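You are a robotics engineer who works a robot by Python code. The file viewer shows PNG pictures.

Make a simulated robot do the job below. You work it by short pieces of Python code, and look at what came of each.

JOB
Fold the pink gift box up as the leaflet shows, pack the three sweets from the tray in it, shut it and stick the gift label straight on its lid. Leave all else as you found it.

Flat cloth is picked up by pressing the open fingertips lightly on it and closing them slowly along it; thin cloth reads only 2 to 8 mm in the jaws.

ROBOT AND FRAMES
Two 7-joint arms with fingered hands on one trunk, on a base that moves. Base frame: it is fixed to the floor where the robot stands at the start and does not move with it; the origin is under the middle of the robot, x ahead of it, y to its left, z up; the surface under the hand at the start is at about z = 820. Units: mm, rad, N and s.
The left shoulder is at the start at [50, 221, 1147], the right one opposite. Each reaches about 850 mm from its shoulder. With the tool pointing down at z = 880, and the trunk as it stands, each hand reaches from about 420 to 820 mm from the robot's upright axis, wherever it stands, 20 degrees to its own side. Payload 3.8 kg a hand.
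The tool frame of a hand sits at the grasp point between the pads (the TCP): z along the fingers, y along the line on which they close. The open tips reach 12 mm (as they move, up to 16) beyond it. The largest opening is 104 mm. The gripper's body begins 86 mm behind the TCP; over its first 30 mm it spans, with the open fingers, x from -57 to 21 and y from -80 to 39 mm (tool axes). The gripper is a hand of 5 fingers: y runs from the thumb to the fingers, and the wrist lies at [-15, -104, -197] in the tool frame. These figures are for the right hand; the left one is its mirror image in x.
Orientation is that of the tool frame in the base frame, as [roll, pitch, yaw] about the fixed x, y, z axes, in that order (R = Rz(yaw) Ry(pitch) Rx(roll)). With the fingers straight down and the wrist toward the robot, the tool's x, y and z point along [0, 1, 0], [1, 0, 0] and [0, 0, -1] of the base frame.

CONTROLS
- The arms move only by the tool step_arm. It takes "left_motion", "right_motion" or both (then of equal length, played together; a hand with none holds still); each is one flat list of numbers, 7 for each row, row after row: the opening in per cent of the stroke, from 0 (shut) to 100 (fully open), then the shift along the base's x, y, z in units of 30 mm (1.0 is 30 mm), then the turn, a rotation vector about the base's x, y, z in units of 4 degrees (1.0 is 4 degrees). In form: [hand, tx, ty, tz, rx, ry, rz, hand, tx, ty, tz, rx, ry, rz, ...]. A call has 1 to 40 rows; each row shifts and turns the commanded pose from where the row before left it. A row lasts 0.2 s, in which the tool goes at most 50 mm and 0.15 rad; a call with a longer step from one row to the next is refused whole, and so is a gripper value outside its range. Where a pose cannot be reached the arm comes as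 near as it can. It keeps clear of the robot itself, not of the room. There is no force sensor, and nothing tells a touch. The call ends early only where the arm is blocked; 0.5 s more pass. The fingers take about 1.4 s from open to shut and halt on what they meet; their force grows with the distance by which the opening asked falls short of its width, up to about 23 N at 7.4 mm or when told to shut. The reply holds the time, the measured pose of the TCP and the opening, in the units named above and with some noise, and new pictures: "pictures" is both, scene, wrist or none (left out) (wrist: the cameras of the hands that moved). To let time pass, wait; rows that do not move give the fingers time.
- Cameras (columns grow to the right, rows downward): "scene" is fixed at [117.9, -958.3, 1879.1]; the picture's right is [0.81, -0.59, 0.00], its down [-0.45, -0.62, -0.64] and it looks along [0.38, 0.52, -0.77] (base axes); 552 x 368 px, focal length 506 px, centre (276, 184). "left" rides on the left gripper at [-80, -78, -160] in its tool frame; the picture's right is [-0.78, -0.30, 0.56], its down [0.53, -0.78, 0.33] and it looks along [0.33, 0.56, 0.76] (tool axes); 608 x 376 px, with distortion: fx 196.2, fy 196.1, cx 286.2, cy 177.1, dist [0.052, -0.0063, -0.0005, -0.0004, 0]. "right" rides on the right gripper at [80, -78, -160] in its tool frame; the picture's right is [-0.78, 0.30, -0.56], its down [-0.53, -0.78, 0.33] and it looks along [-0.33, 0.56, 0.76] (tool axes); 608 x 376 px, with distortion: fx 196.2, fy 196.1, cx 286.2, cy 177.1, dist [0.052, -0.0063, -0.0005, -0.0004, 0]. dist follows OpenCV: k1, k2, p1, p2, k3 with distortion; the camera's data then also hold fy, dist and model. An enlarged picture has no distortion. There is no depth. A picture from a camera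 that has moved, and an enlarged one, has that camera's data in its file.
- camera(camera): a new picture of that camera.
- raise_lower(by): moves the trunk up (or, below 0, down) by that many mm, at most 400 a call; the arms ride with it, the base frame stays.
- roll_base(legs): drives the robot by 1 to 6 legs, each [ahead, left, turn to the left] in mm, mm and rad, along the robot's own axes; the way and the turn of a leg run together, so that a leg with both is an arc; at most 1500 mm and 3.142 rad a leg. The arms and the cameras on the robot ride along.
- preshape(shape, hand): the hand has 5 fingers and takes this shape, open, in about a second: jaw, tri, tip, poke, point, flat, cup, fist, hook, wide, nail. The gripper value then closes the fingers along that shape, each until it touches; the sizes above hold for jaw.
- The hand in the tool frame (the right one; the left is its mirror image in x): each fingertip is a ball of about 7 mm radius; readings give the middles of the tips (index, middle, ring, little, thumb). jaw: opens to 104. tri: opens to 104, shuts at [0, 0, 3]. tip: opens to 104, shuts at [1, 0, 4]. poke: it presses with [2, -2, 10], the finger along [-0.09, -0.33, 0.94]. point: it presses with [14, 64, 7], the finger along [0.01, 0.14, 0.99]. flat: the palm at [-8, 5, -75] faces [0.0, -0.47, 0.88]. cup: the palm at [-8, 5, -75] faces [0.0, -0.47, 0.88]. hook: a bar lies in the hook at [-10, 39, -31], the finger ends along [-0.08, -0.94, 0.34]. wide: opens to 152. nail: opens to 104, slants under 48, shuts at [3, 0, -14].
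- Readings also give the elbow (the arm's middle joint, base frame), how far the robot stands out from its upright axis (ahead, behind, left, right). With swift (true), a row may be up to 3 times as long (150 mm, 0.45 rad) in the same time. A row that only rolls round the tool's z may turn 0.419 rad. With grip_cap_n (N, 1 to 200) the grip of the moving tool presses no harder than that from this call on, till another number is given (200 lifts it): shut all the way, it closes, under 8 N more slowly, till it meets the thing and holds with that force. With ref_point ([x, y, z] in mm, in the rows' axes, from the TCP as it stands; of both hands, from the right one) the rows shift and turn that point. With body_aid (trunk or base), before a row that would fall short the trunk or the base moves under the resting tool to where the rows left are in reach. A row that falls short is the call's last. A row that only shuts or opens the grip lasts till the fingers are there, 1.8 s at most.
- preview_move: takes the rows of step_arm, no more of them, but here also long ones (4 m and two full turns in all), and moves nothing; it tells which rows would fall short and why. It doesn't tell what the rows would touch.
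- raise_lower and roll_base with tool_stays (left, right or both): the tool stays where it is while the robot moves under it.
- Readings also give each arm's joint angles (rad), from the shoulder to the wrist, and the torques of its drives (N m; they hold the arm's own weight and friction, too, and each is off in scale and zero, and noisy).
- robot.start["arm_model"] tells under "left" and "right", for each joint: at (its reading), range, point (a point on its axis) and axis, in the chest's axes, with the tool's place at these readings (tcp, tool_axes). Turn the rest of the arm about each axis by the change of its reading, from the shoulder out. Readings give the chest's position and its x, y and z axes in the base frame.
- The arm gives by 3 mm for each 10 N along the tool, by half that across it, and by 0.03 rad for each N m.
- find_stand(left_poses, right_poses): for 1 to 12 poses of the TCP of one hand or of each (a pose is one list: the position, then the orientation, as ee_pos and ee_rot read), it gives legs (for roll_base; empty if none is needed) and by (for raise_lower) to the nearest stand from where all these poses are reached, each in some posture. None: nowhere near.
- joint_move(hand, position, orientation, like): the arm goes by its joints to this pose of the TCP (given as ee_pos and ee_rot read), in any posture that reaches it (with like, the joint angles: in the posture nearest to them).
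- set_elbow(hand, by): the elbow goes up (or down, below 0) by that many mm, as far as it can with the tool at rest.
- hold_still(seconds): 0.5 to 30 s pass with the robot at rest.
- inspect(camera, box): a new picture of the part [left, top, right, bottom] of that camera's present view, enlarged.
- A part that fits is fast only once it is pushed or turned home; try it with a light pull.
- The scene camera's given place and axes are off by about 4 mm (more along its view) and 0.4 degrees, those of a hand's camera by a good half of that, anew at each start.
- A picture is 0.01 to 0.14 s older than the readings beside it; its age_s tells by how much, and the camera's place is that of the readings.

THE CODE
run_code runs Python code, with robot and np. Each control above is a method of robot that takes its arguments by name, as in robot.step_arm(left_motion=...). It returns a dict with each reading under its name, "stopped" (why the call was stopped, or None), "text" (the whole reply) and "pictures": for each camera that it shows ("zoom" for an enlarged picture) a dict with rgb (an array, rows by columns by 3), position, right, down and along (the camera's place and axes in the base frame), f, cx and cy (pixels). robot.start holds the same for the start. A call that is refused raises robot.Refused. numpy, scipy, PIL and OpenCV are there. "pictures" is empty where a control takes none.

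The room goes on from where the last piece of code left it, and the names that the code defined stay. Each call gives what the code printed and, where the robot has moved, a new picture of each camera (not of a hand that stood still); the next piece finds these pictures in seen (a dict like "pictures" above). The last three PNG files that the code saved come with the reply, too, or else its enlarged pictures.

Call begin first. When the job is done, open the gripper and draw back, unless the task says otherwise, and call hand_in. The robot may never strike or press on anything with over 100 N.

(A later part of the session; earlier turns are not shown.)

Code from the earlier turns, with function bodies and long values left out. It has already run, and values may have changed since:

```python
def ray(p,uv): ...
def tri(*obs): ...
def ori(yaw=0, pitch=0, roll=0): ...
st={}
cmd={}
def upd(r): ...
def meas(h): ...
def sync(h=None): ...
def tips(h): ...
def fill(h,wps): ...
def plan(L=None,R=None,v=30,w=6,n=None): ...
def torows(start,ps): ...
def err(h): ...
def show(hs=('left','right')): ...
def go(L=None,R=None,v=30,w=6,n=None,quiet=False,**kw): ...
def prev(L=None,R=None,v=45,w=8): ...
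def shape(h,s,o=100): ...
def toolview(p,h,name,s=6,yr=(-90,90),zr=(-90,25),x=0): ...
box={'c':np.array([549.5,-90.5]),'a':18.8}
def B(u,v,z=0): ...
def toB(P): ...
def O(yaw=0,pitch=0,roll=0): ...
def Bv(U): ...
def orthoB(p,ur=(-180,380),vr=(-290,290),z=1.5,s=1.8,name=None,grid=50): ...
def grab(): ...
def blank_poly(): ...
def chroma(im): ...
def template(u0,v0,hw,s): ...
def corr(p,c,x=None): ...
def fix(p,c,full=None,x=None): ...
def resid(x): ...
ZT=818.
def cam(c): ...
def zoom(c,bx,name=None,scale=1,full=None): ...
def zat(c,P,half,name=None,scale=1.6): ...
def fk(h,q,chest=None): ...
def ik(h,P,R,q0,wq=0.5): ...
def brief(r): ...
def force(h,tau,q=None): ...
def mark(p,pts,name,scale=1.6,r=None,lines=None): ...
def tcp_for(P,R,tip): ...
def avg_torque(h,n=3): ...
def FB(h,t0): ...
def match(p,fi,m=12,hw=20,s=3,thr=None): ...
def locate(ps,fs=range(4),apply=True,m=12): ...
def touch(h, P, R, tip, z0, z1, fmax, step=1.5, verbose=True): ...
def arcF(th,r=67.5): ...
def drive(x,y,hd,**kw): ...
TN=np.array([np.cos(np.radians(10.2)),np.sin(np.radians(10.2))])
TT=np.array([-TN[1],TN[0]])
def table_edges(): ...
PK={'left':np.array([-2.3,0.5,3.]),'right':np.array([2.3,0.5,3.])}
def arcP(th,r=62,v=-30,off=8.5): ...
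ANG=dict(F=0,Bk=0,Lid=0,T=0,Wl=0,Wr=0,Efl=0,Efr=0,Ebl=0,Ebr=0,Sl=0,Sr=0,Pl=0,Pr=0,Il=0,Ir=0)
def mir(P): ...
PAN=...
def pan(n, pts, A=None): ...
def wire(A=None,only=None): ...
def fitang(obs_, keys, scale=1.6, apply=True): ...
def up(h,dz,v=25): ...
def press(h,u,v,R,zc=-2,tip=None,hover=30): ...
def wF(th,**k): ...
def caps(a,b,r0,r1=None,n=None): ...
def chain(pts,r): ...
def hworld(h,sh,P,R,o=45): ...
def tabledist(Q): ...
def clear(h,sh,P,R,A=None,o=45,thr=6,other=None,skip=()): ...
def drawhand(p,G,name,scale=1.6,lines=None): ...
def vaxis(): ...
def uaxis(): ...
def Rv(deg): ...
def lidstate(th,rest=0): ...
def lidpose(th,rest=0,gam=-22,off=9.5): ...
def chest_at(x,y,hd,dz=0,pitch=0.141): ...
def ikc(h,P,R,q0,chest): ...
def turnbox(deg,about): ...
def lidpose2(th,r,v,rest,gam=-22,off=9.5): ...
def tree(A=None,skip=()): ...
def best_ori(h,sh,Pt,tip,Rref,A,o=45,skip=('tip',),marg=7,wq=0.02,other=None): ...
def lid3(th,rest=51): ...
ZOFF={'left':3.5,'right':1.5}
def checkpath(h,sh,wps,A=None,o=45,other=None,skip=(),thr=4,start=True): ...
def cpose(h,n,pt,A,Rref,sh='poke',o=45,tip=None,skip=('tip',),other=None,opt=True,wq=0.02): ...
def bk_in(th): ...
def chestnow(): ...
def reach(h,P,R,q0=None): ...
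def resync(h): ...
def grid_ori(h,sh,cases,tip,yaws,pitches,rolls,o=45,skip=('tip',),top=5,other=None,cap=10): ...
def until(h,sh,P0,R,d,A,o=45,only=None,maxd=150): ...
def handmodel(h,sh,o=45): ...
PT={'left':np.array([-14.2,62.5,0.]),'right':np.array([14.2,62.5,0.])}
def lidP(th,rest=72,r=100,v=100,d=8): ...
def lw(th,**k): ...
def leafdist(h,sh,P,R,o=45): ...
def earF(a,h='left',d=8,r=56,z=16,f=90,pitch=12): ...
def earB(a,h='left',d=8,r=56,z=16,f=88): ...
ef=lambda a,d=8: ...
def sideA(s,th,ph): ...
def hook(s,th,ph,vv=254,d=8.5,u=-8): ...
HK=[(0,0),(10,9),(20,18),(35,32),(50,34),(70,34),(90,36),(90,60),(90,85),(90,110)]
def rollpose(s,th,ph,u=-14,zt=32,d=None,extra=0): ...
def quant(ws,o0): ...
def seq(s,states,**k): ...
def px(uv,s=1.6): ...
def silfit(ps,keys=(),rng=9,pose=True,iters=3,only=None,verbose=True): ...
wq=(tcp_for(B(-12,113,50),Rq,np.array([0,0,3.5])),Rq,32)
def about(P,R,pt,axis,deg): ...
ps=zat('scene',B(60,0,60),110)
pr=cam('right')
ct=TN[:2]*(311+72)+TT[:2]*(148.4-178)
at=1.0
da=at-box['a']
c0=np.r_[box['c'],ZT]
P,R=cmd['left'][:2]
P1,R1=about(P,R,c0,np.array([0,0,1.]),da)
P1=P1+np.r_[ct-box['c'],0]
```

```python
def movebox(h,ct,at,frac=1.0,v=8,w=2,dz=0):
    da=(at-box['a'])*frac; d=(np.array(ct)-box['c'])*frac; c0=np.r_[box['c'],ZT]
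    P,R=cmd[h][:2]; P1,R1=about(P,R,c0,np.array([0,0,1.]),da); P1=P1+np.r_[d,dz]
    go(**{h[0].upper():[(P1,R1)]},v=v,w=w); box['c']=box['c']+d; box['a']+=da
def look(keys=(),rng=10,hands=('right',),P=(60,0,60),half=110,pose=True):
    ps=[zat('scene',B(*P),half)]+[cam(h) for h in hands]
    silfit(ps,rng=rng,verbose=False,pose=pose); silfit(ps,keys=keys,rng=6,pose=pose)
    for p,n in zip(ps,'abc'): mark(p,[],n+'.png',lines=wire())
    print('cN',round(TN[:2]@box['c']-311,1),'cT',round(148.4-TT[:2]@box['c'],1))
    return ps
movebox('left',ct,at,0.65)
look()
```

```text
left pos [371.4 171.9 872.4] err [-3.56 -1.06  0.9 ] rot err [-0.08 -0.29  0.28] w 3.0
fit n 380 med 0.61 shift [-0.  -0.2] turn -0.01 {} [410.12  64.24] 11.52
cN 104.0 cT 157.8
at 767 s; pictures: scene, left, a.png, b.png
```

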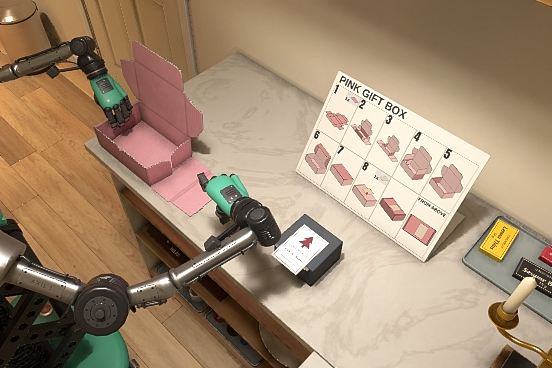

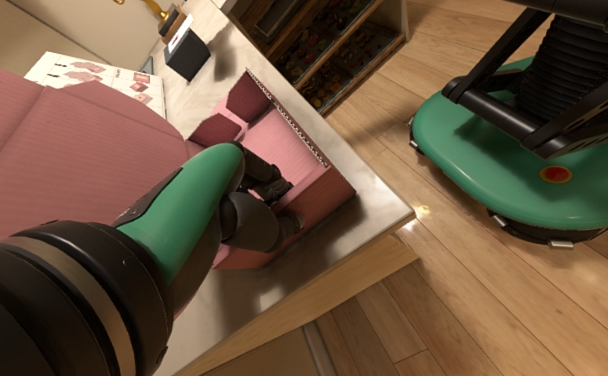

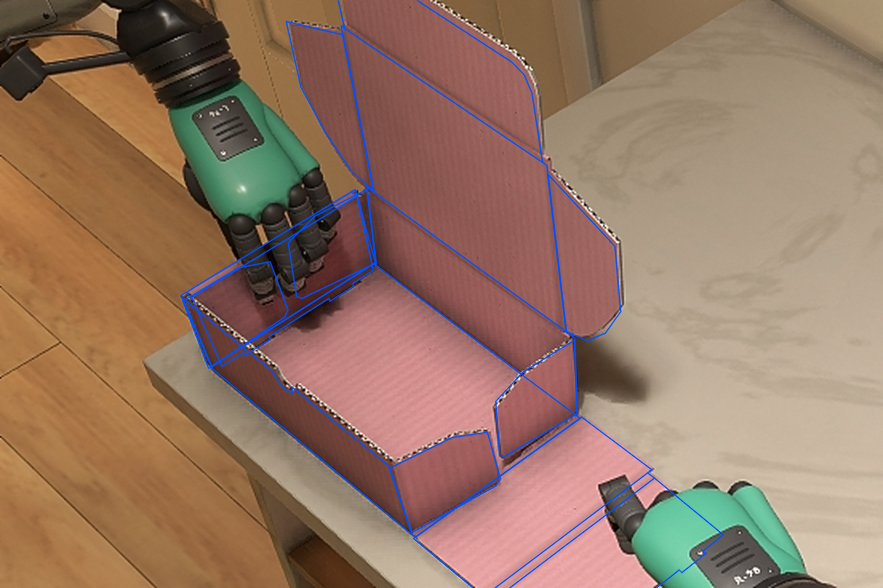

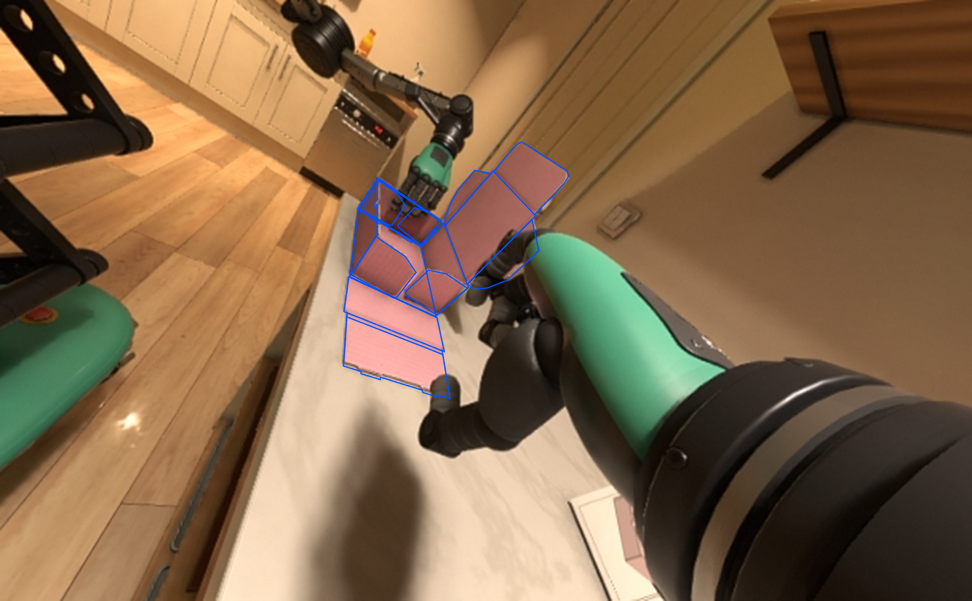

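```python
movebox('left',ct,at-1.5,1.0)
look()
for p in [(-68,-267),(-50,-254),(-73.5,-116.5),(-73.5,116.5)]: print(p, round(311-TN[:2]@B(*p)[:2],1))
print(st['left_joint_angles'] if 'left_joint_angles' in st else list(st.keys()))
```

```text
left pos [367.8 152.  872.1] err [-2.64 -0.35  0.6 ] rot err [-0.08 -0.28  0.32] w 2.4
fit n 356 med 0.88 shift [-0.  -1.1] turn 0.01 {} [378.18  37.77] -3.24
cN 67.9 cT 178.2
(-68, -267) 60.3
(-50, -254) 39.8
(-73.5, -116.5) 30.7
(-73.5, 116.5) -23.5
['stopped', 'text', 'clock', 'left_ee_pos', 'left_ee_rot', 'left_gripper_width', 'left_shape', 'left_fingertips', 'left_joint angles', 'left_joint torques', 'left_elbow', 'right_ee_pos', 'right_ee_rot', 'right_gripper_width', 'right_shape', 'right_fingertips', 'right_joint angles', 'right_joint torques', 'right_elbow', "left joints allow a turn about the tool's z of", "right joints allow a turn about the tool's z of", 'trunk travel left (down, up)', 'robot x, y, heading', 'stands out', 'chest position', 'chest axes', 'right hand out of reach, approached as far as the arm can', 'left hand out of reach, approached as far as the arm can']
at 769 s; pictures: scene, left, a.png, b.png
```

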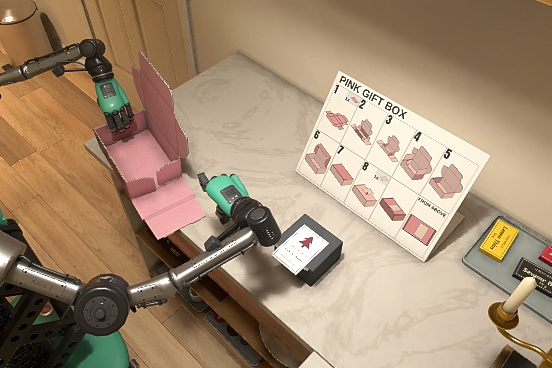

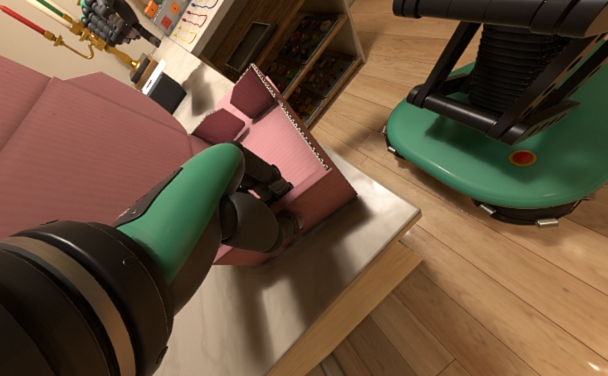

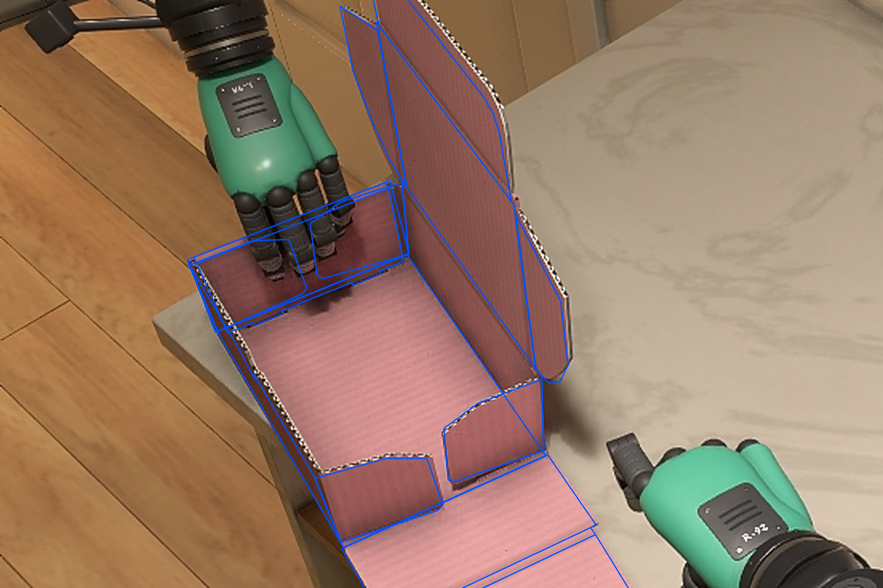

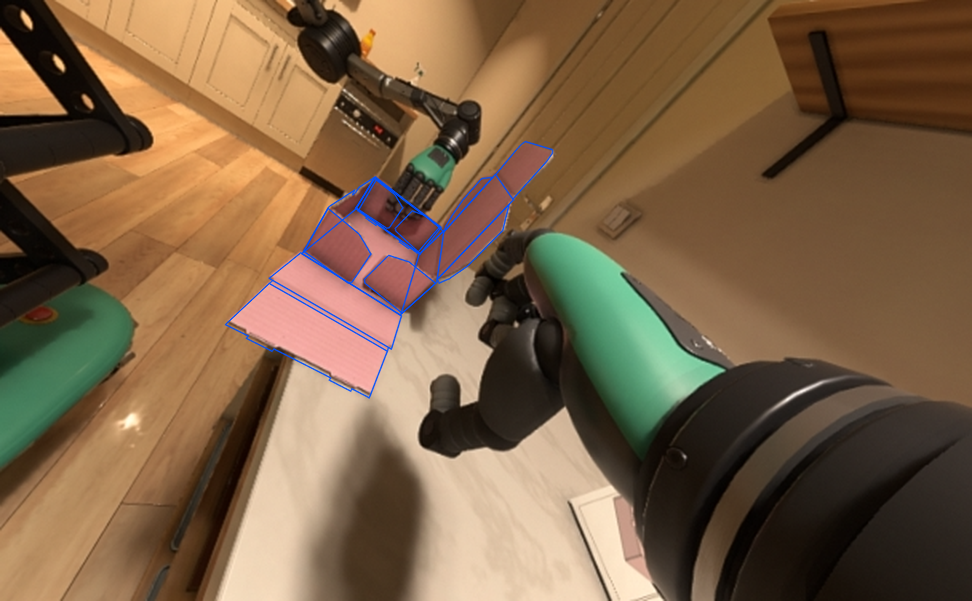

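```python
go(L=[(None,None,28)],quiet=True)
up('left',95)
look(keys=['Bk','F','Lid','Efr','Ebr'],hands=('right','left'))
Rl=O(-85,-3); 
hold=(tcp_for(B(-5,55,5),Rl,PK['left']),Rl)
print(clear('left','poke',*hold,skip=('tip',)))
oth=hworld('left','poke',*hold)
for th,ph in HK[:7]+[(90,55)]:
    (P,R),A=hook(-1,th,ph,u=-45 if th<15 else -8)
    print(th,ph,toB(P),clear('right','nail',P-[0,0,ZOFF['right']],R,A,other=oth))
```

```text
fit n 556 med 0.98 shift [-0.5  0. ] turn 0.05 {'Bk': 82.9, 'F': 92.8, 'Lid': 2.9, 'Efr': 80.0, 'Ebr': -262.8} [377.02  41.2 ] -3.09
cN 67.4 cT 174.6
['thumb:Il 5']
0 0 [ -44.2  -220.29    0.05] ['thumb:Ir -0', 'ttip:Ir 0']
10 9 [ -44.2  -218.35   31.5 ] ['thumb:Ir 4', 'ttip:Ir -0']
20 18 [  -7.2  -207.67   61.26] ['ttip:Ir -0']
35 32 [  -7.2  -176.93   97.71] ['ttip:Ir -0']
50 34 [  -7.2  -146.77  117.39] ['ttip:Ir -0']
70 34 [  -7.2  -102.75  129.74] ['ttip:Ir -0']
90 36 [ -7.2  -54.68 124.85] ['ttip:Ir -0']
90 55 [ -7.2  -38.94 110.58] ['ttip:Ir -0']
at 772 s; pictures: scene, left, a.png, b.png, c.png
```

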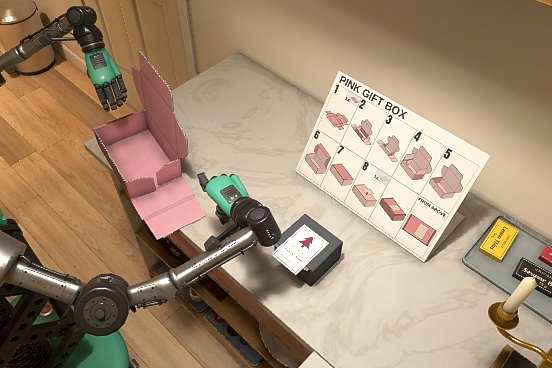

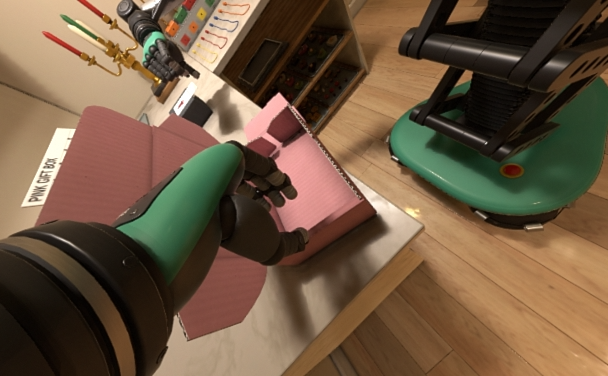

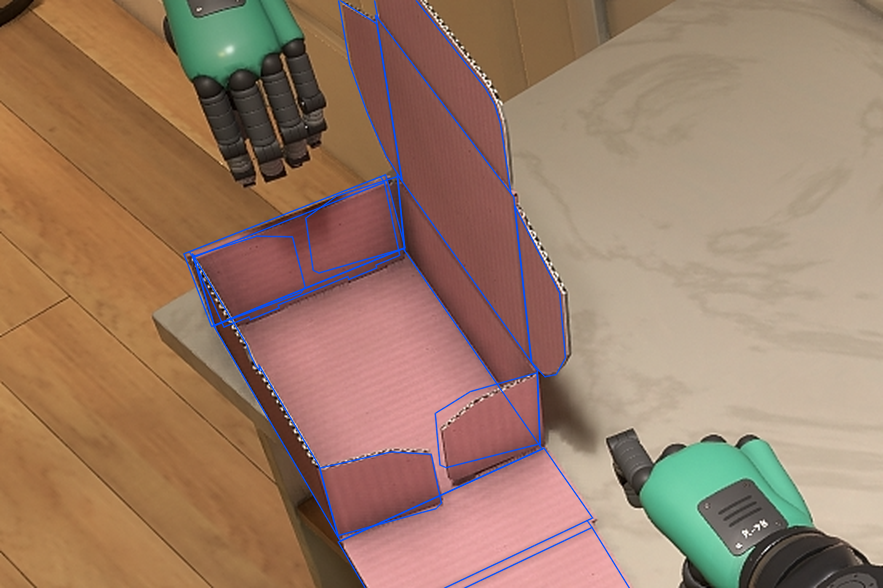

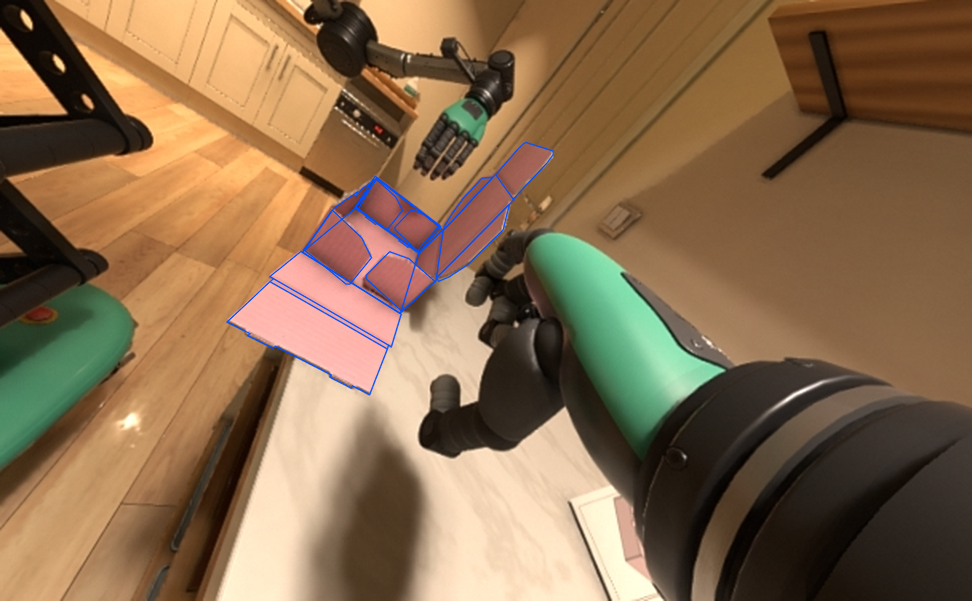

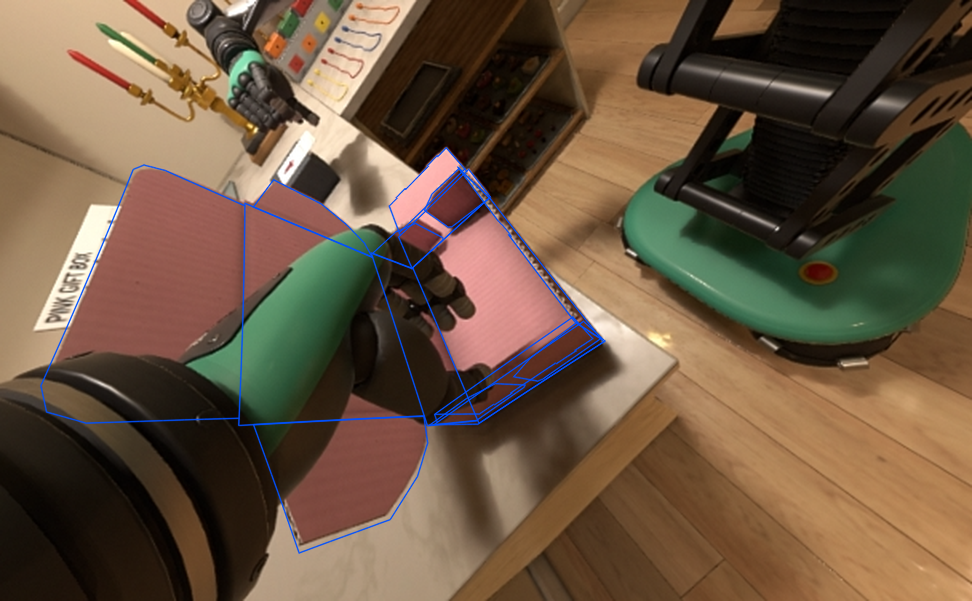

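```python
ANG['Ebr']=89; ANG['F']=91
shape('left','poke',45)
Rl=O(-85,-3)
go(L=[(tcp_for(B(-5,50,100),Rl,PK['left']),Rl)],quiet=True)
press('left',-5,50,Rl,zc=0)
print(st['left_joint angles'])
look(keys=['Bk','F','Lid','Efr'],hands=('right',))
```

```text
left press err [-2.01 -3.31 10.98] tip [-8.18 50.58 12.  ]
[0.955, 0.497, -0.824, 1.52, 1.363, -1.412, -0.916]
fit n 336 med 0.69 shift [ 0.1 -0.6] turn -0.06 {'Bk': 83.1, 'F': 91.5, 'Lid': 2.7, 'Efr': 80.0} [377.79  39.24] -3.12
cN 67.8 cT 176.7
at 782 s; pictures: scene, left, a.png, b.png
```

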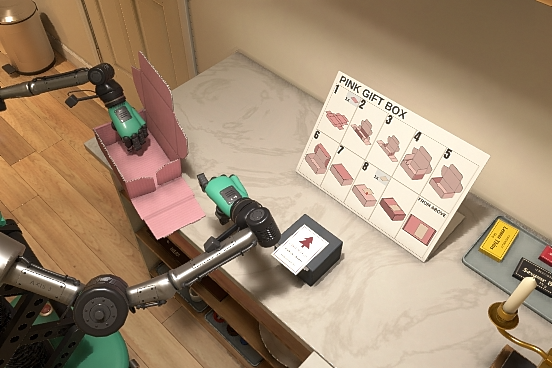

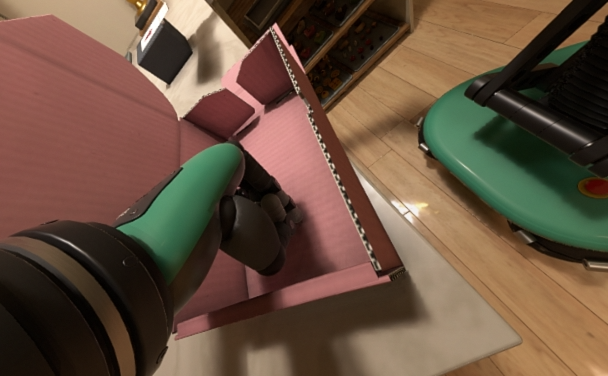

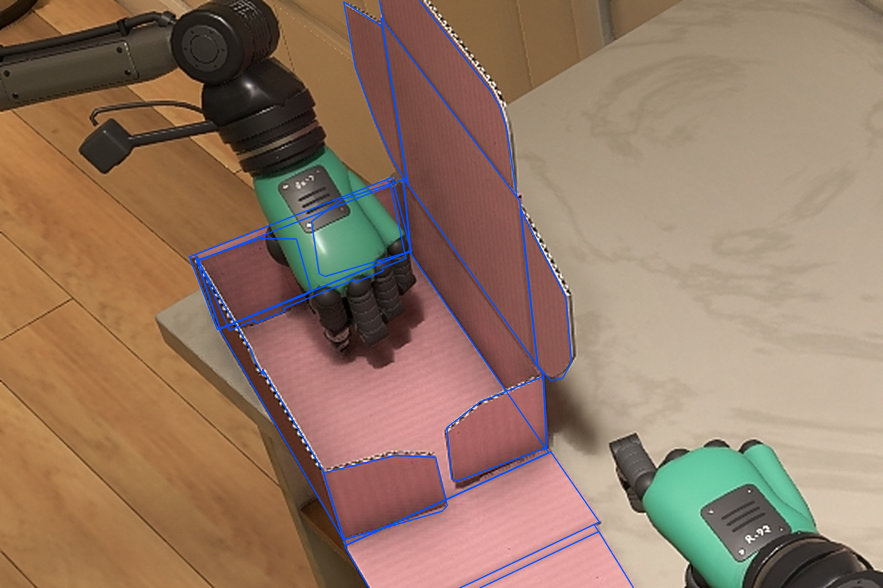

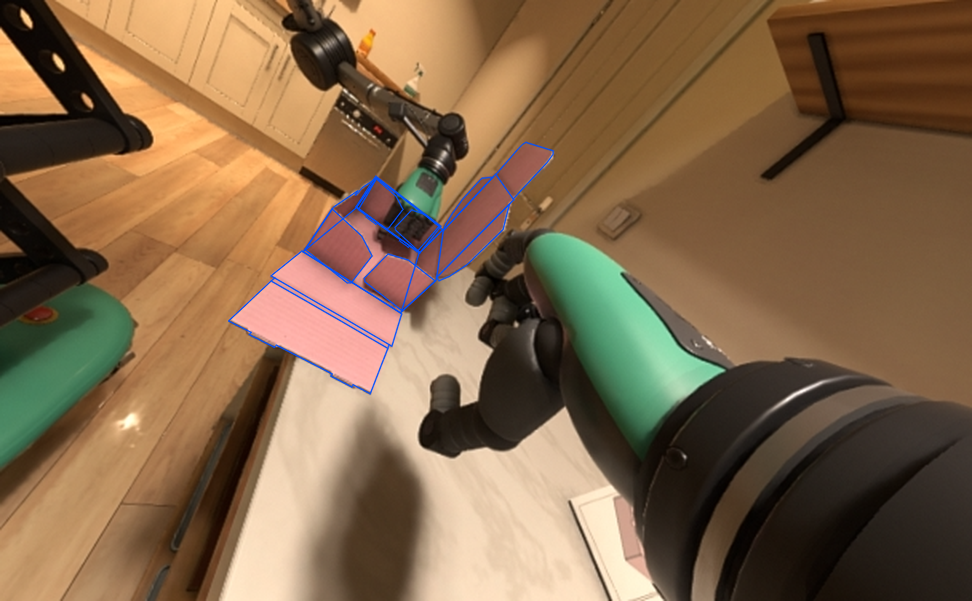

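```python
shape('right','point',45)
oth=hworld('left','poke',*meas('left'))
W=[]
for a in [65,80,95,110,124]:
    (P,R),A=earF(a,'right',f=91); W.append((P,R)); print(a,toB(P),toB(P+R.apply(PT['right'])),clear('right','point',P-[0,0,ZOFF['right']],R,A,other=oth,skip=('tip',)))
pre=(W[0][0]+[0,0,60]-vaxis()*20,W[0][1])
checkpath('right','point',[pre,W[0]],other=oth,skip=('tip',))
prev(R=[pre]+W)
```

```text
65 [ -25.52 -207.18    6.18] [ -25.86 -144.42   19.17] ['index:Efr 4']
80 [ -15.09 -193.71    6.06] [ -19.47 -131.1    19.06] ['index:Efr 4']
95 [  -8.34 -178.79    6.02] [ -16.75 -116.59   19.01] ['index:Efr 4']
110 [  -5.48 -163.39    6.04] [ -17.87 -101.86   19.03] ['index:Efr 4']
124 [  -6.26 -149.49    6.11] [-22.33 -88.82  19.11] ['index:Efr 3', 'curl:Ebr 1']
path right clear
every row is in reach
right fingertips at the last pose, as now bent (base frame): [[351.0, -47.0, 838.0], [373.0, -128.0, 880.0], [388.0, -132.0, 884.0], [400.0, -134.0, 888.0], [347.0, -84.0, 858.0]]
at 789 s; pictures: scene, right, left
```

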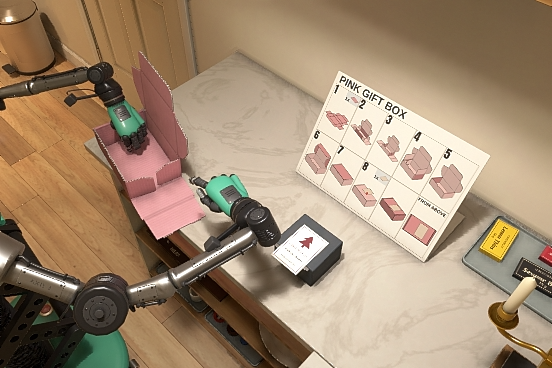

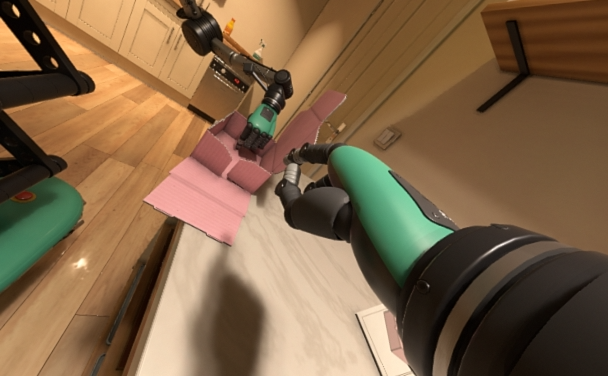

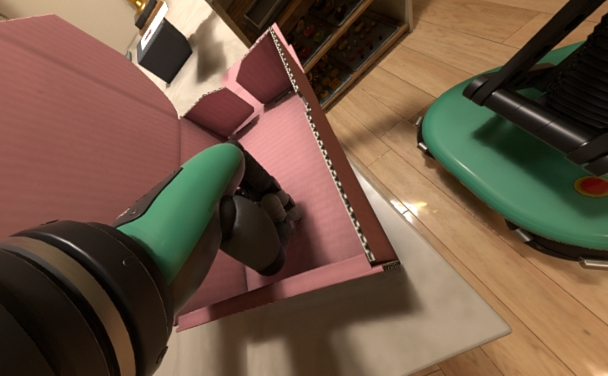

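```python
show()
go(R=[pre,W[0]],quiet=True)
go(R=W[1:],v=12,w=4)
p1=zat('scene',B(0,-60,30),70,'c.png')
go(R=W[::-1][1:]+[pre],v=20,quiet=True)
show()
look(keys=['Bk','F','Lid'],hands=('right',))
p1=zat('scene',B(0,-80,30),60); mark(p1,[],'c.png',lines=wire({'Efr':90}))
```

```text
left pos [374.6  89.6 833.5] err [-2.41 -2.21 12.48] rot err [-0.59 -0.71  0.2 ] w 0.0
right pos [ 419.8 -299.8  961.7] err [-0.2  0.2  1.7] rot err [0.06 0.   0.03] w 0.1
right pos [ 364.  -108.8  824.8] err [0.6  0.88 0.69] rot err [-0.28  0.06  0.19] w 95.9
left pos [374.7  89.6 832.4] err [-2.31 -2.21 11.38] rot err [-0.77 -0.66  0.26] w 0.0
right pos [ 341.6 -185.4  884.4] err [1.65 0.81 0.22] rot err [-0.13  0.15  0.1 ] w 0.0
fit n 345 med 0.57 shift [-0.1  0.5] turn -0.11 {'Bk': 83.3, 'F': 88.9, 'Lid': 2.0} [377.53  41.04] -3.3
cN 67.8 cT 174.9
at 797 s; pictures: scene, right, a.png, b.png, c.png
```

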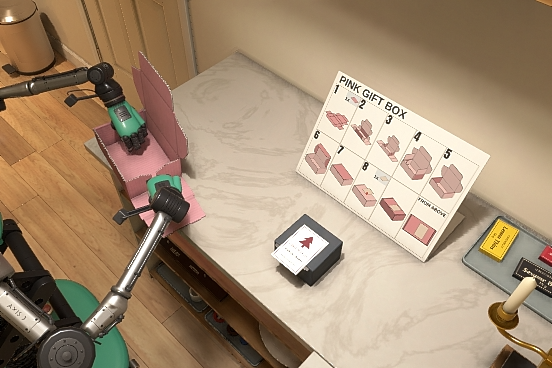

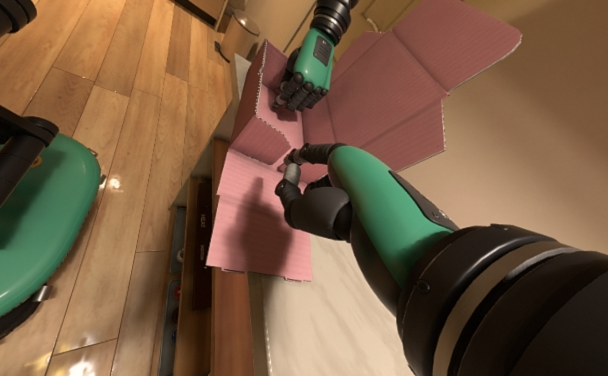

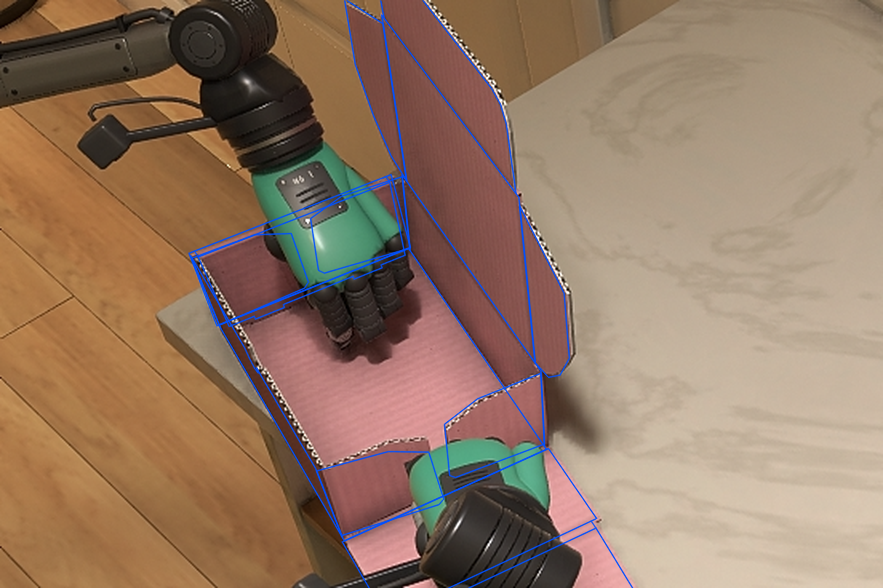

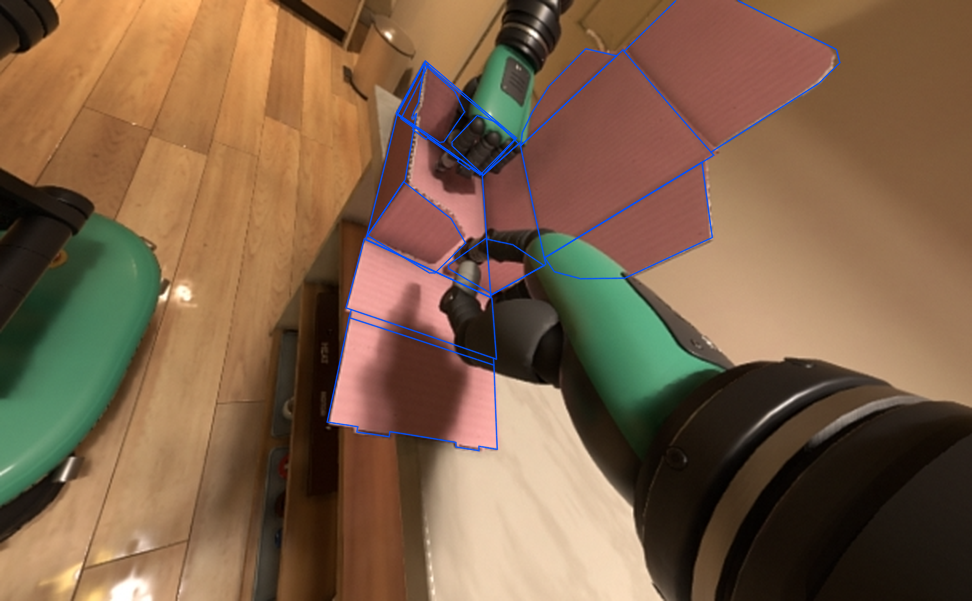

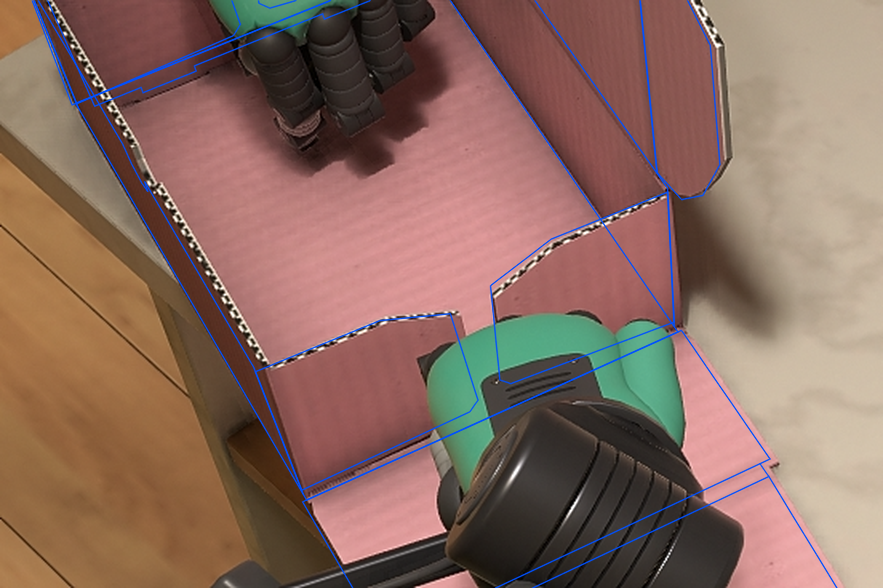

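```python
ANG.update(Efr=90,F=91)
go(R=[(cmd['right'][0]+[0,0,30]-vaxis()*50,O(90,25))],quiet=True)
shape('right','nail',45)
(P0,R0_),A=hook(-1,0,0,u=-46,d=13)
pre=P0-vaxis()*42
wp=[(pre+[0,0,70],R0_),(pre,R0_),(P0,R0_)]
checkpath('right','nail',wp,other=oth)
prev(R=wp)
go(R=wp[:2],quiet=False)
print(toB(tips('right')))
mark(cam('right'),[],'b.png',lines=wire())
zat('scene',B(-30,-230,0),60,'a.png')
```

```text
path right {(2, 'thumb:Ir'): 1.0}
every row is in reach
right fingertips at the last pose, as now bent (base frame): [[320.0, -159.0, 841.0], [328.0, -204.0, 853.0], [343.0, -212.0, 858.0], [354.0, -217.0, 863.0], [317.0, -206.0, 812.0]]
right pos [ 318.6 -217.3  813.9] err [1.29 0.91 0.35] rot err [-0.16  0.18  0.06] w 47.9
[[ -45.7  -241.71   24.43]
 [ -34.52 -289.88   33.57]
 [ -17.8  -295.87   39.21]
 [  -7.98 -300.61   43.99]
 [ -44.54 -295.03   -8.55]]
at 802 s; pictures: scene, right, b.png, a.png
```

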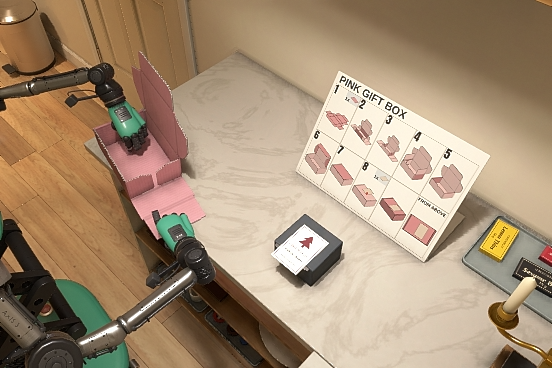

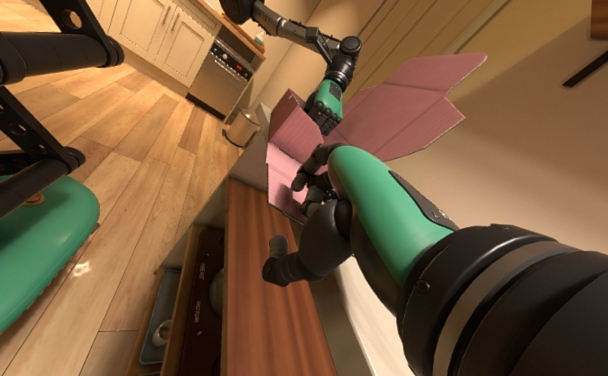

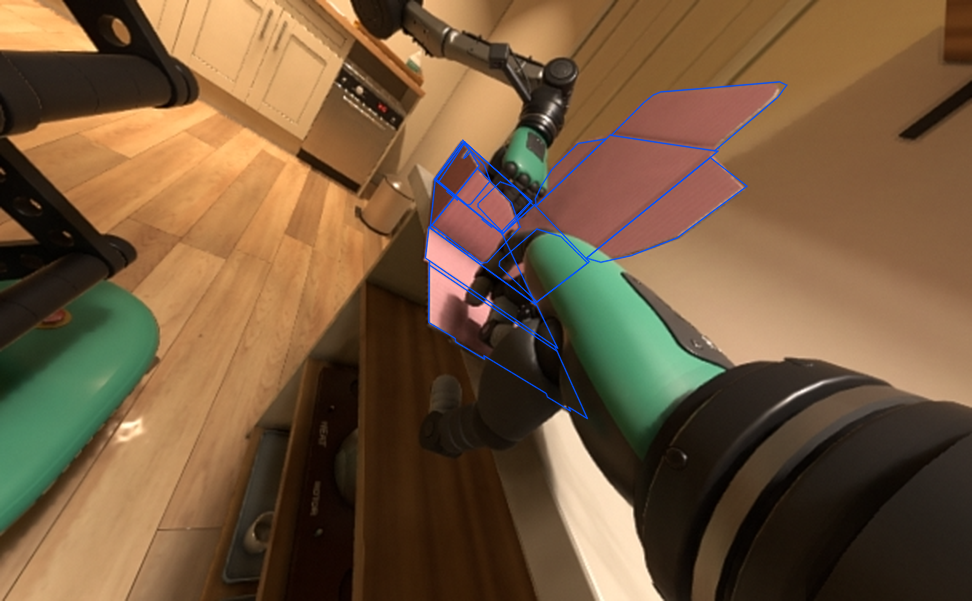

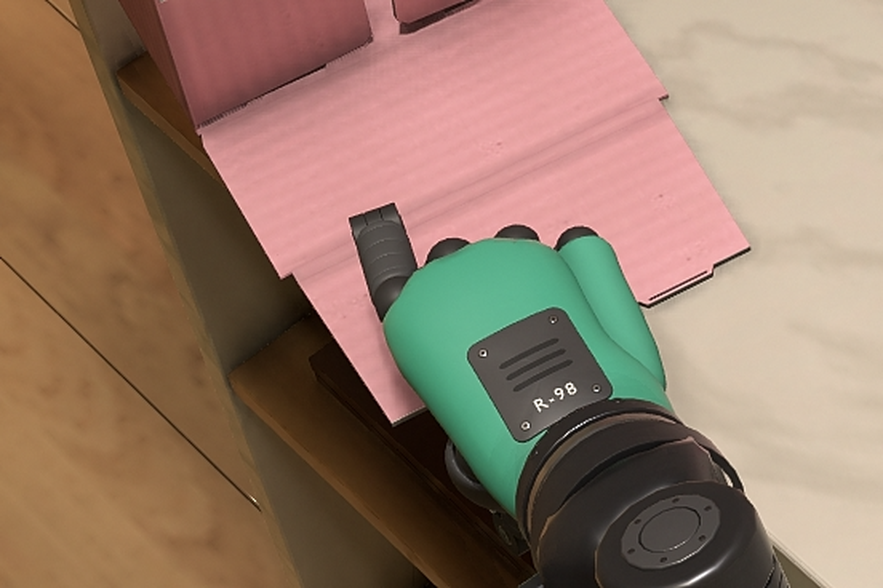

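```python
go(R=[(P0,R0_)],v=12,quiet=True)
W=[hook(-1,0,0,u=-46)[0],hook(-1,6,5,u=-46)[0],hook(-1,10,9,u=-30)[0],hook(-1,13,12,u=-8)[0],hook(-1,20,18)[0],hook(-1,35,32)[0]]
go(R=W,v=12,w=4)
ANG.update(sideA(-1,35,32))
ps=look(keys=['Sr'],hands=('right','left'),P=(0,-80,50))
```

```text
right pos [ 358.3 -133.   915.7] err [-1.86  2.18 -0.01] rot err [-0.18 -0.1  -0.06] w 46.3
fit n 455 med 0.6 shift [-0.1 -0. ] turn -0.01 {'Sr': 40.3} [374.76  46.99] -3.47
cN 66.2 cT 168.5
at 807 s; pictures: scene, right, left, a.png, b.png, c.png
```

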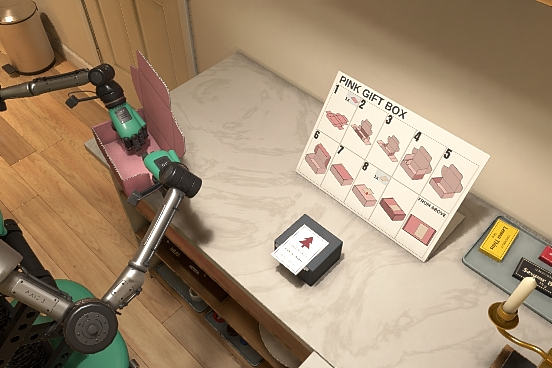

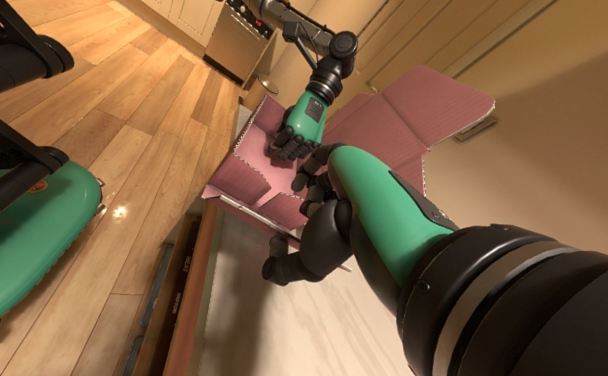

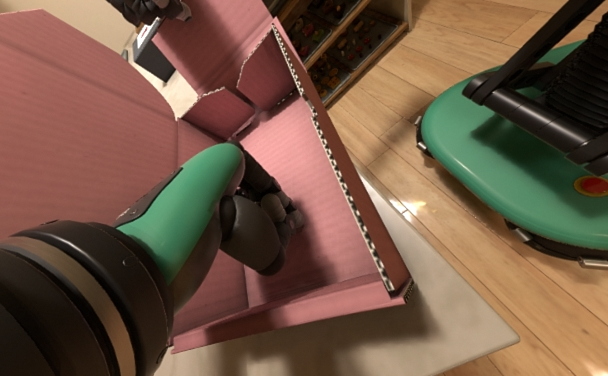

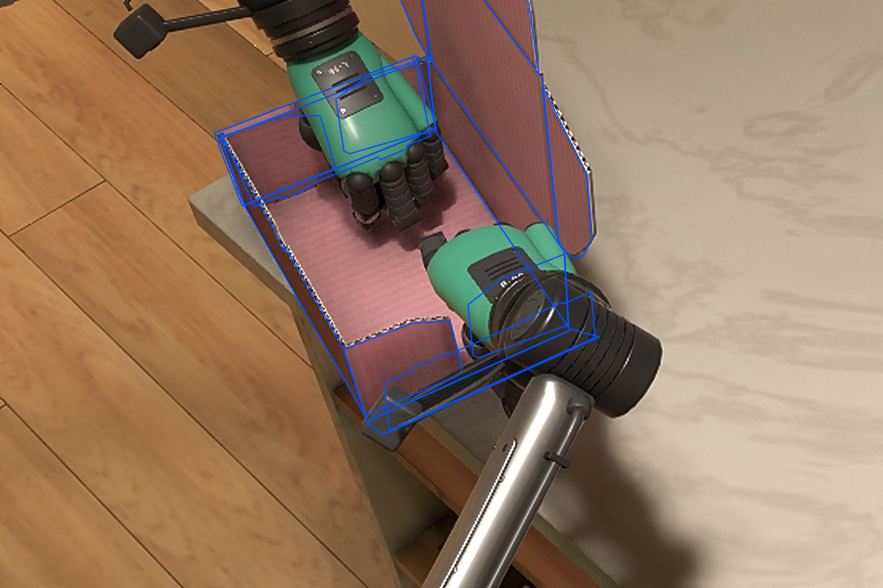

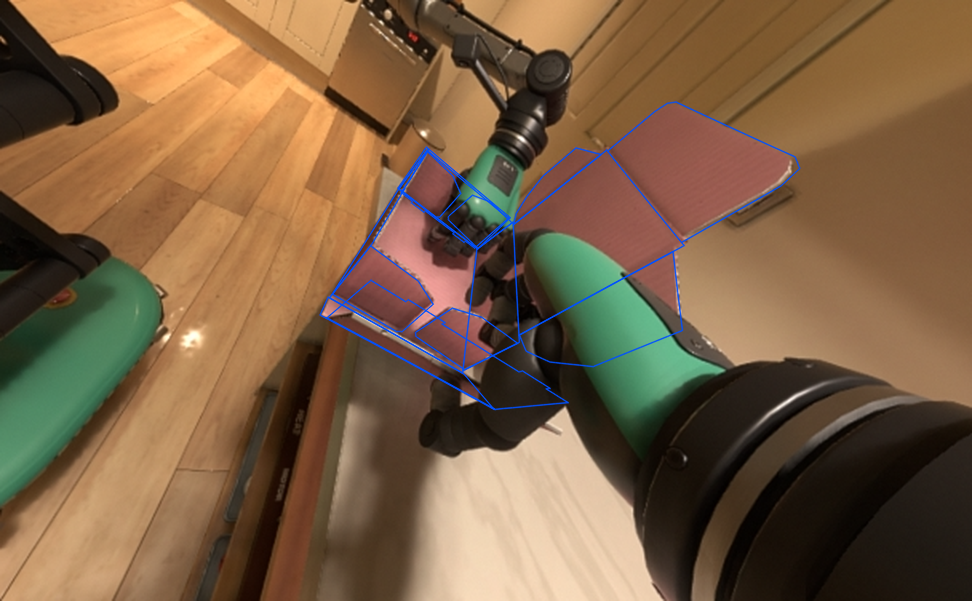

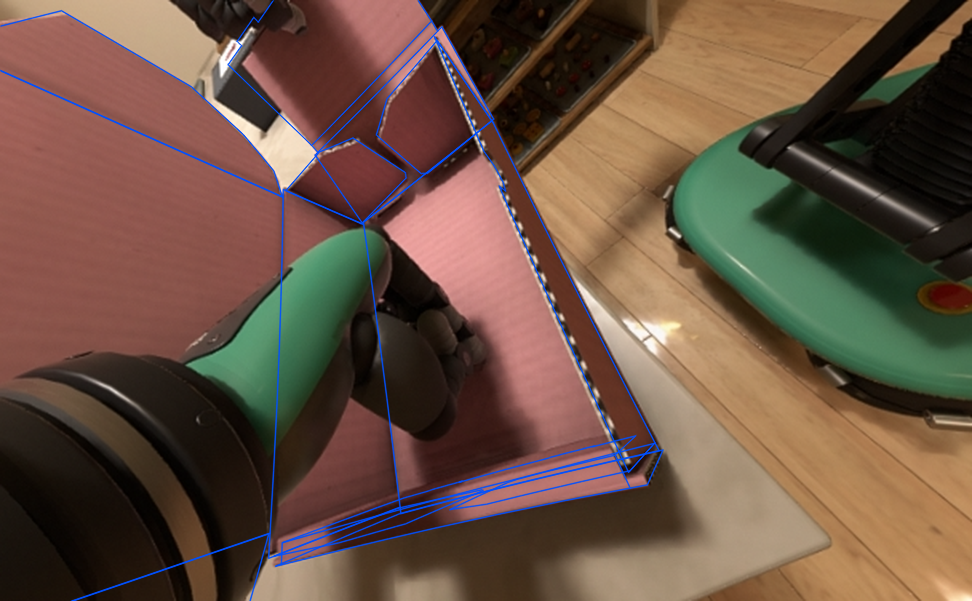

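```python
oth=hworld('left','poke',*meas('left'))
S=[(50,34),(70,34),(82,36),(90,38),(90,55)]
W=[]
for th,ph in S:
    (P,R),A=hook(-1,th,ph); W.append((P,R)); print(th,ph,clear('right','nail',P-[0,0,ZOFF['right']],R,A,other=oth,skip=('ttip',)))
prev(R=W)
go(R=W[:4],v=12,w=4)
ANG.update(sideA(-1,90,38))
ps=look(keys=[],hands=('right','left'),P=(0,-80,50))
```

```text
50 34 []
70 34 []
82 36 []
90 38 []
90 55 ['index:other palm 4', 'tip:other palm 5']
every row is in reach
right fingertips at the last pose, as now bent (base frame): [[366.0, 40.0, 945.0], [374.0, 3.0, 977.0], [390.0, -1.0, 984.0], [401.0, -3.0, 991.0], [362.0, -21.0, 943.0]]
right pos [364.   -2.7 943.3] err [-0.37  2.62  1.7 ] rot err [-0.23  0.01 -0.06] w 46.2
fit n 427 med 0.64 shift [-0.1 -0. ] turn -0.05 {} [374.91  47.03] -3.67
cN 66.3 cT 168.5
at 810 s; pictures: scene, right, a.png, b.png, c.png
```

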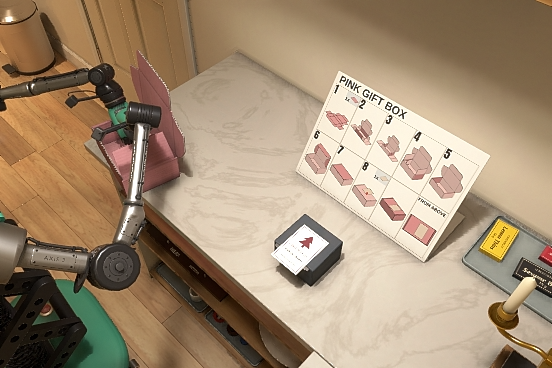

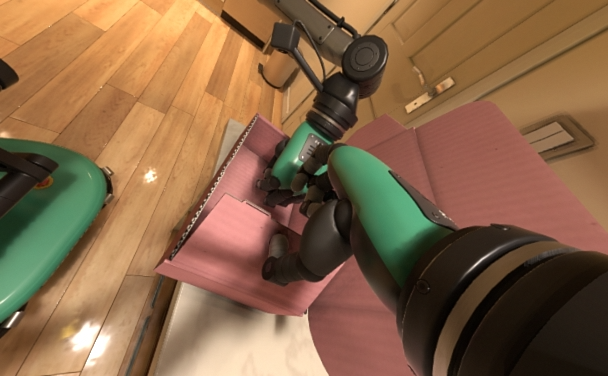

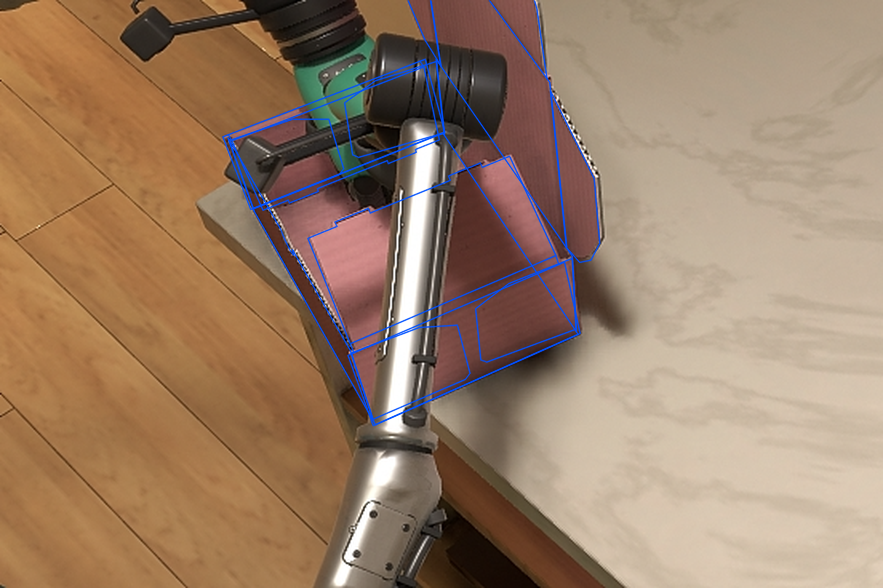

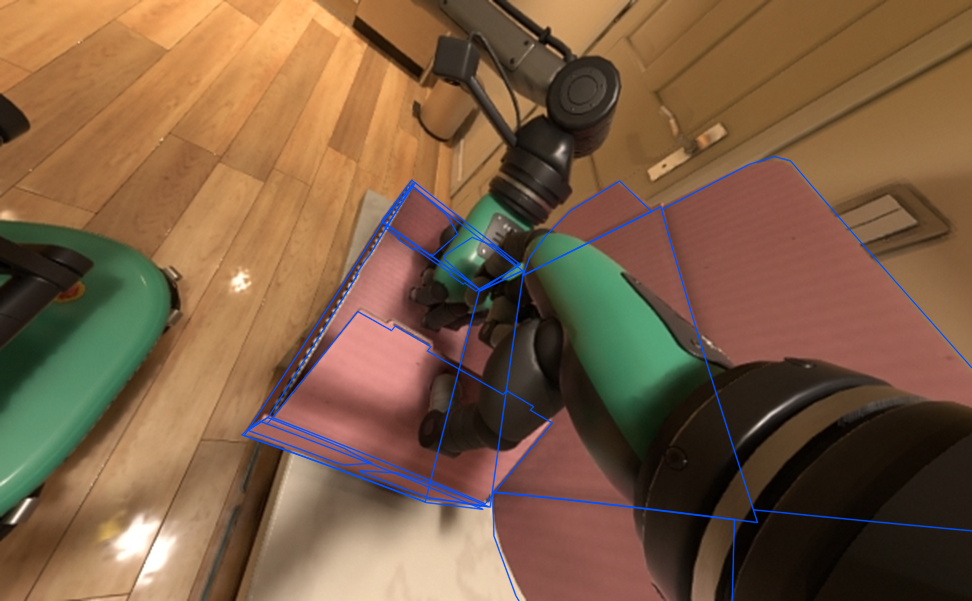

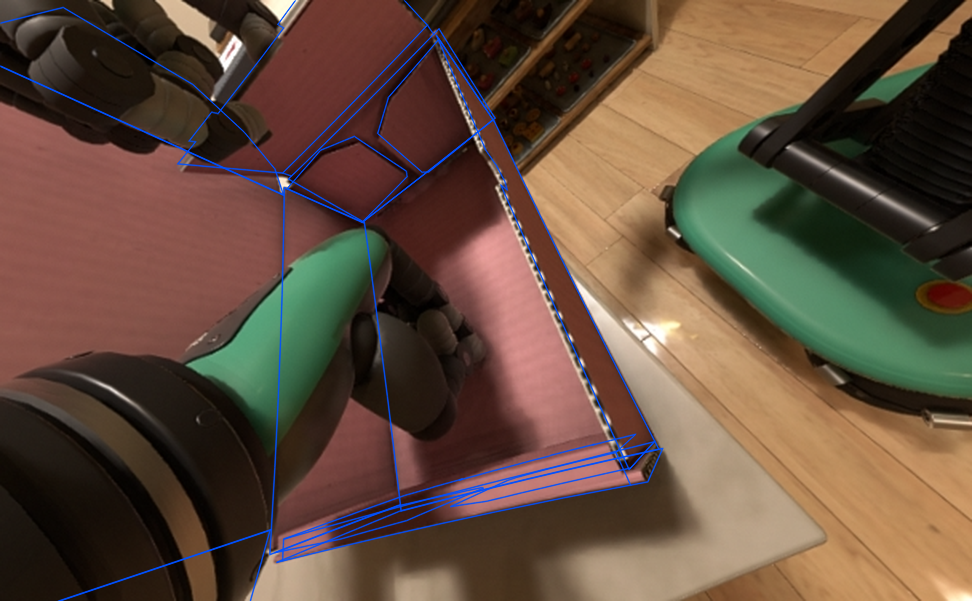

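```python
go(R=[hook(-1,90,47)[0]],v=10,quiet=True)
back=[hook(-1,*a)[0] for a in [(88,36),(75,25),(60,12),(46,4)]]
Pb,Rb=back[-1]
out=(Pb+(-vaxis()*np.cos(np.radians(52))+np.array([0,0,np.sin(np.radians(52))]))*55,Rb)
go(R=back,v=18,quiet=True)
ANG.update(sideA(-1,55,8))
checkpath('right','nail',[out],other=oth)
go(R=[out],v=18)
ps=look(keys=['Sr','Ir'],hands=('right','left'),P=(0,-80,50))
```

```text
path right {(0, 'curl:Ir'): -1.0}
right pos [ 355.3 -165.7  961.9] err [1.34 1.58 1.61] rot err [-0.08  0.06 -0.15] w 44.8
fit n 456 med 0.64 shift [-0.   0.1] turn 0.09 {'Sr': 51.6, 'Ir': 11.9} [374.81  47.14] -3.54
cN 66.2 cT 168.4
at 815 s; pictures: scene, right, a.png, b.png, c.png
```

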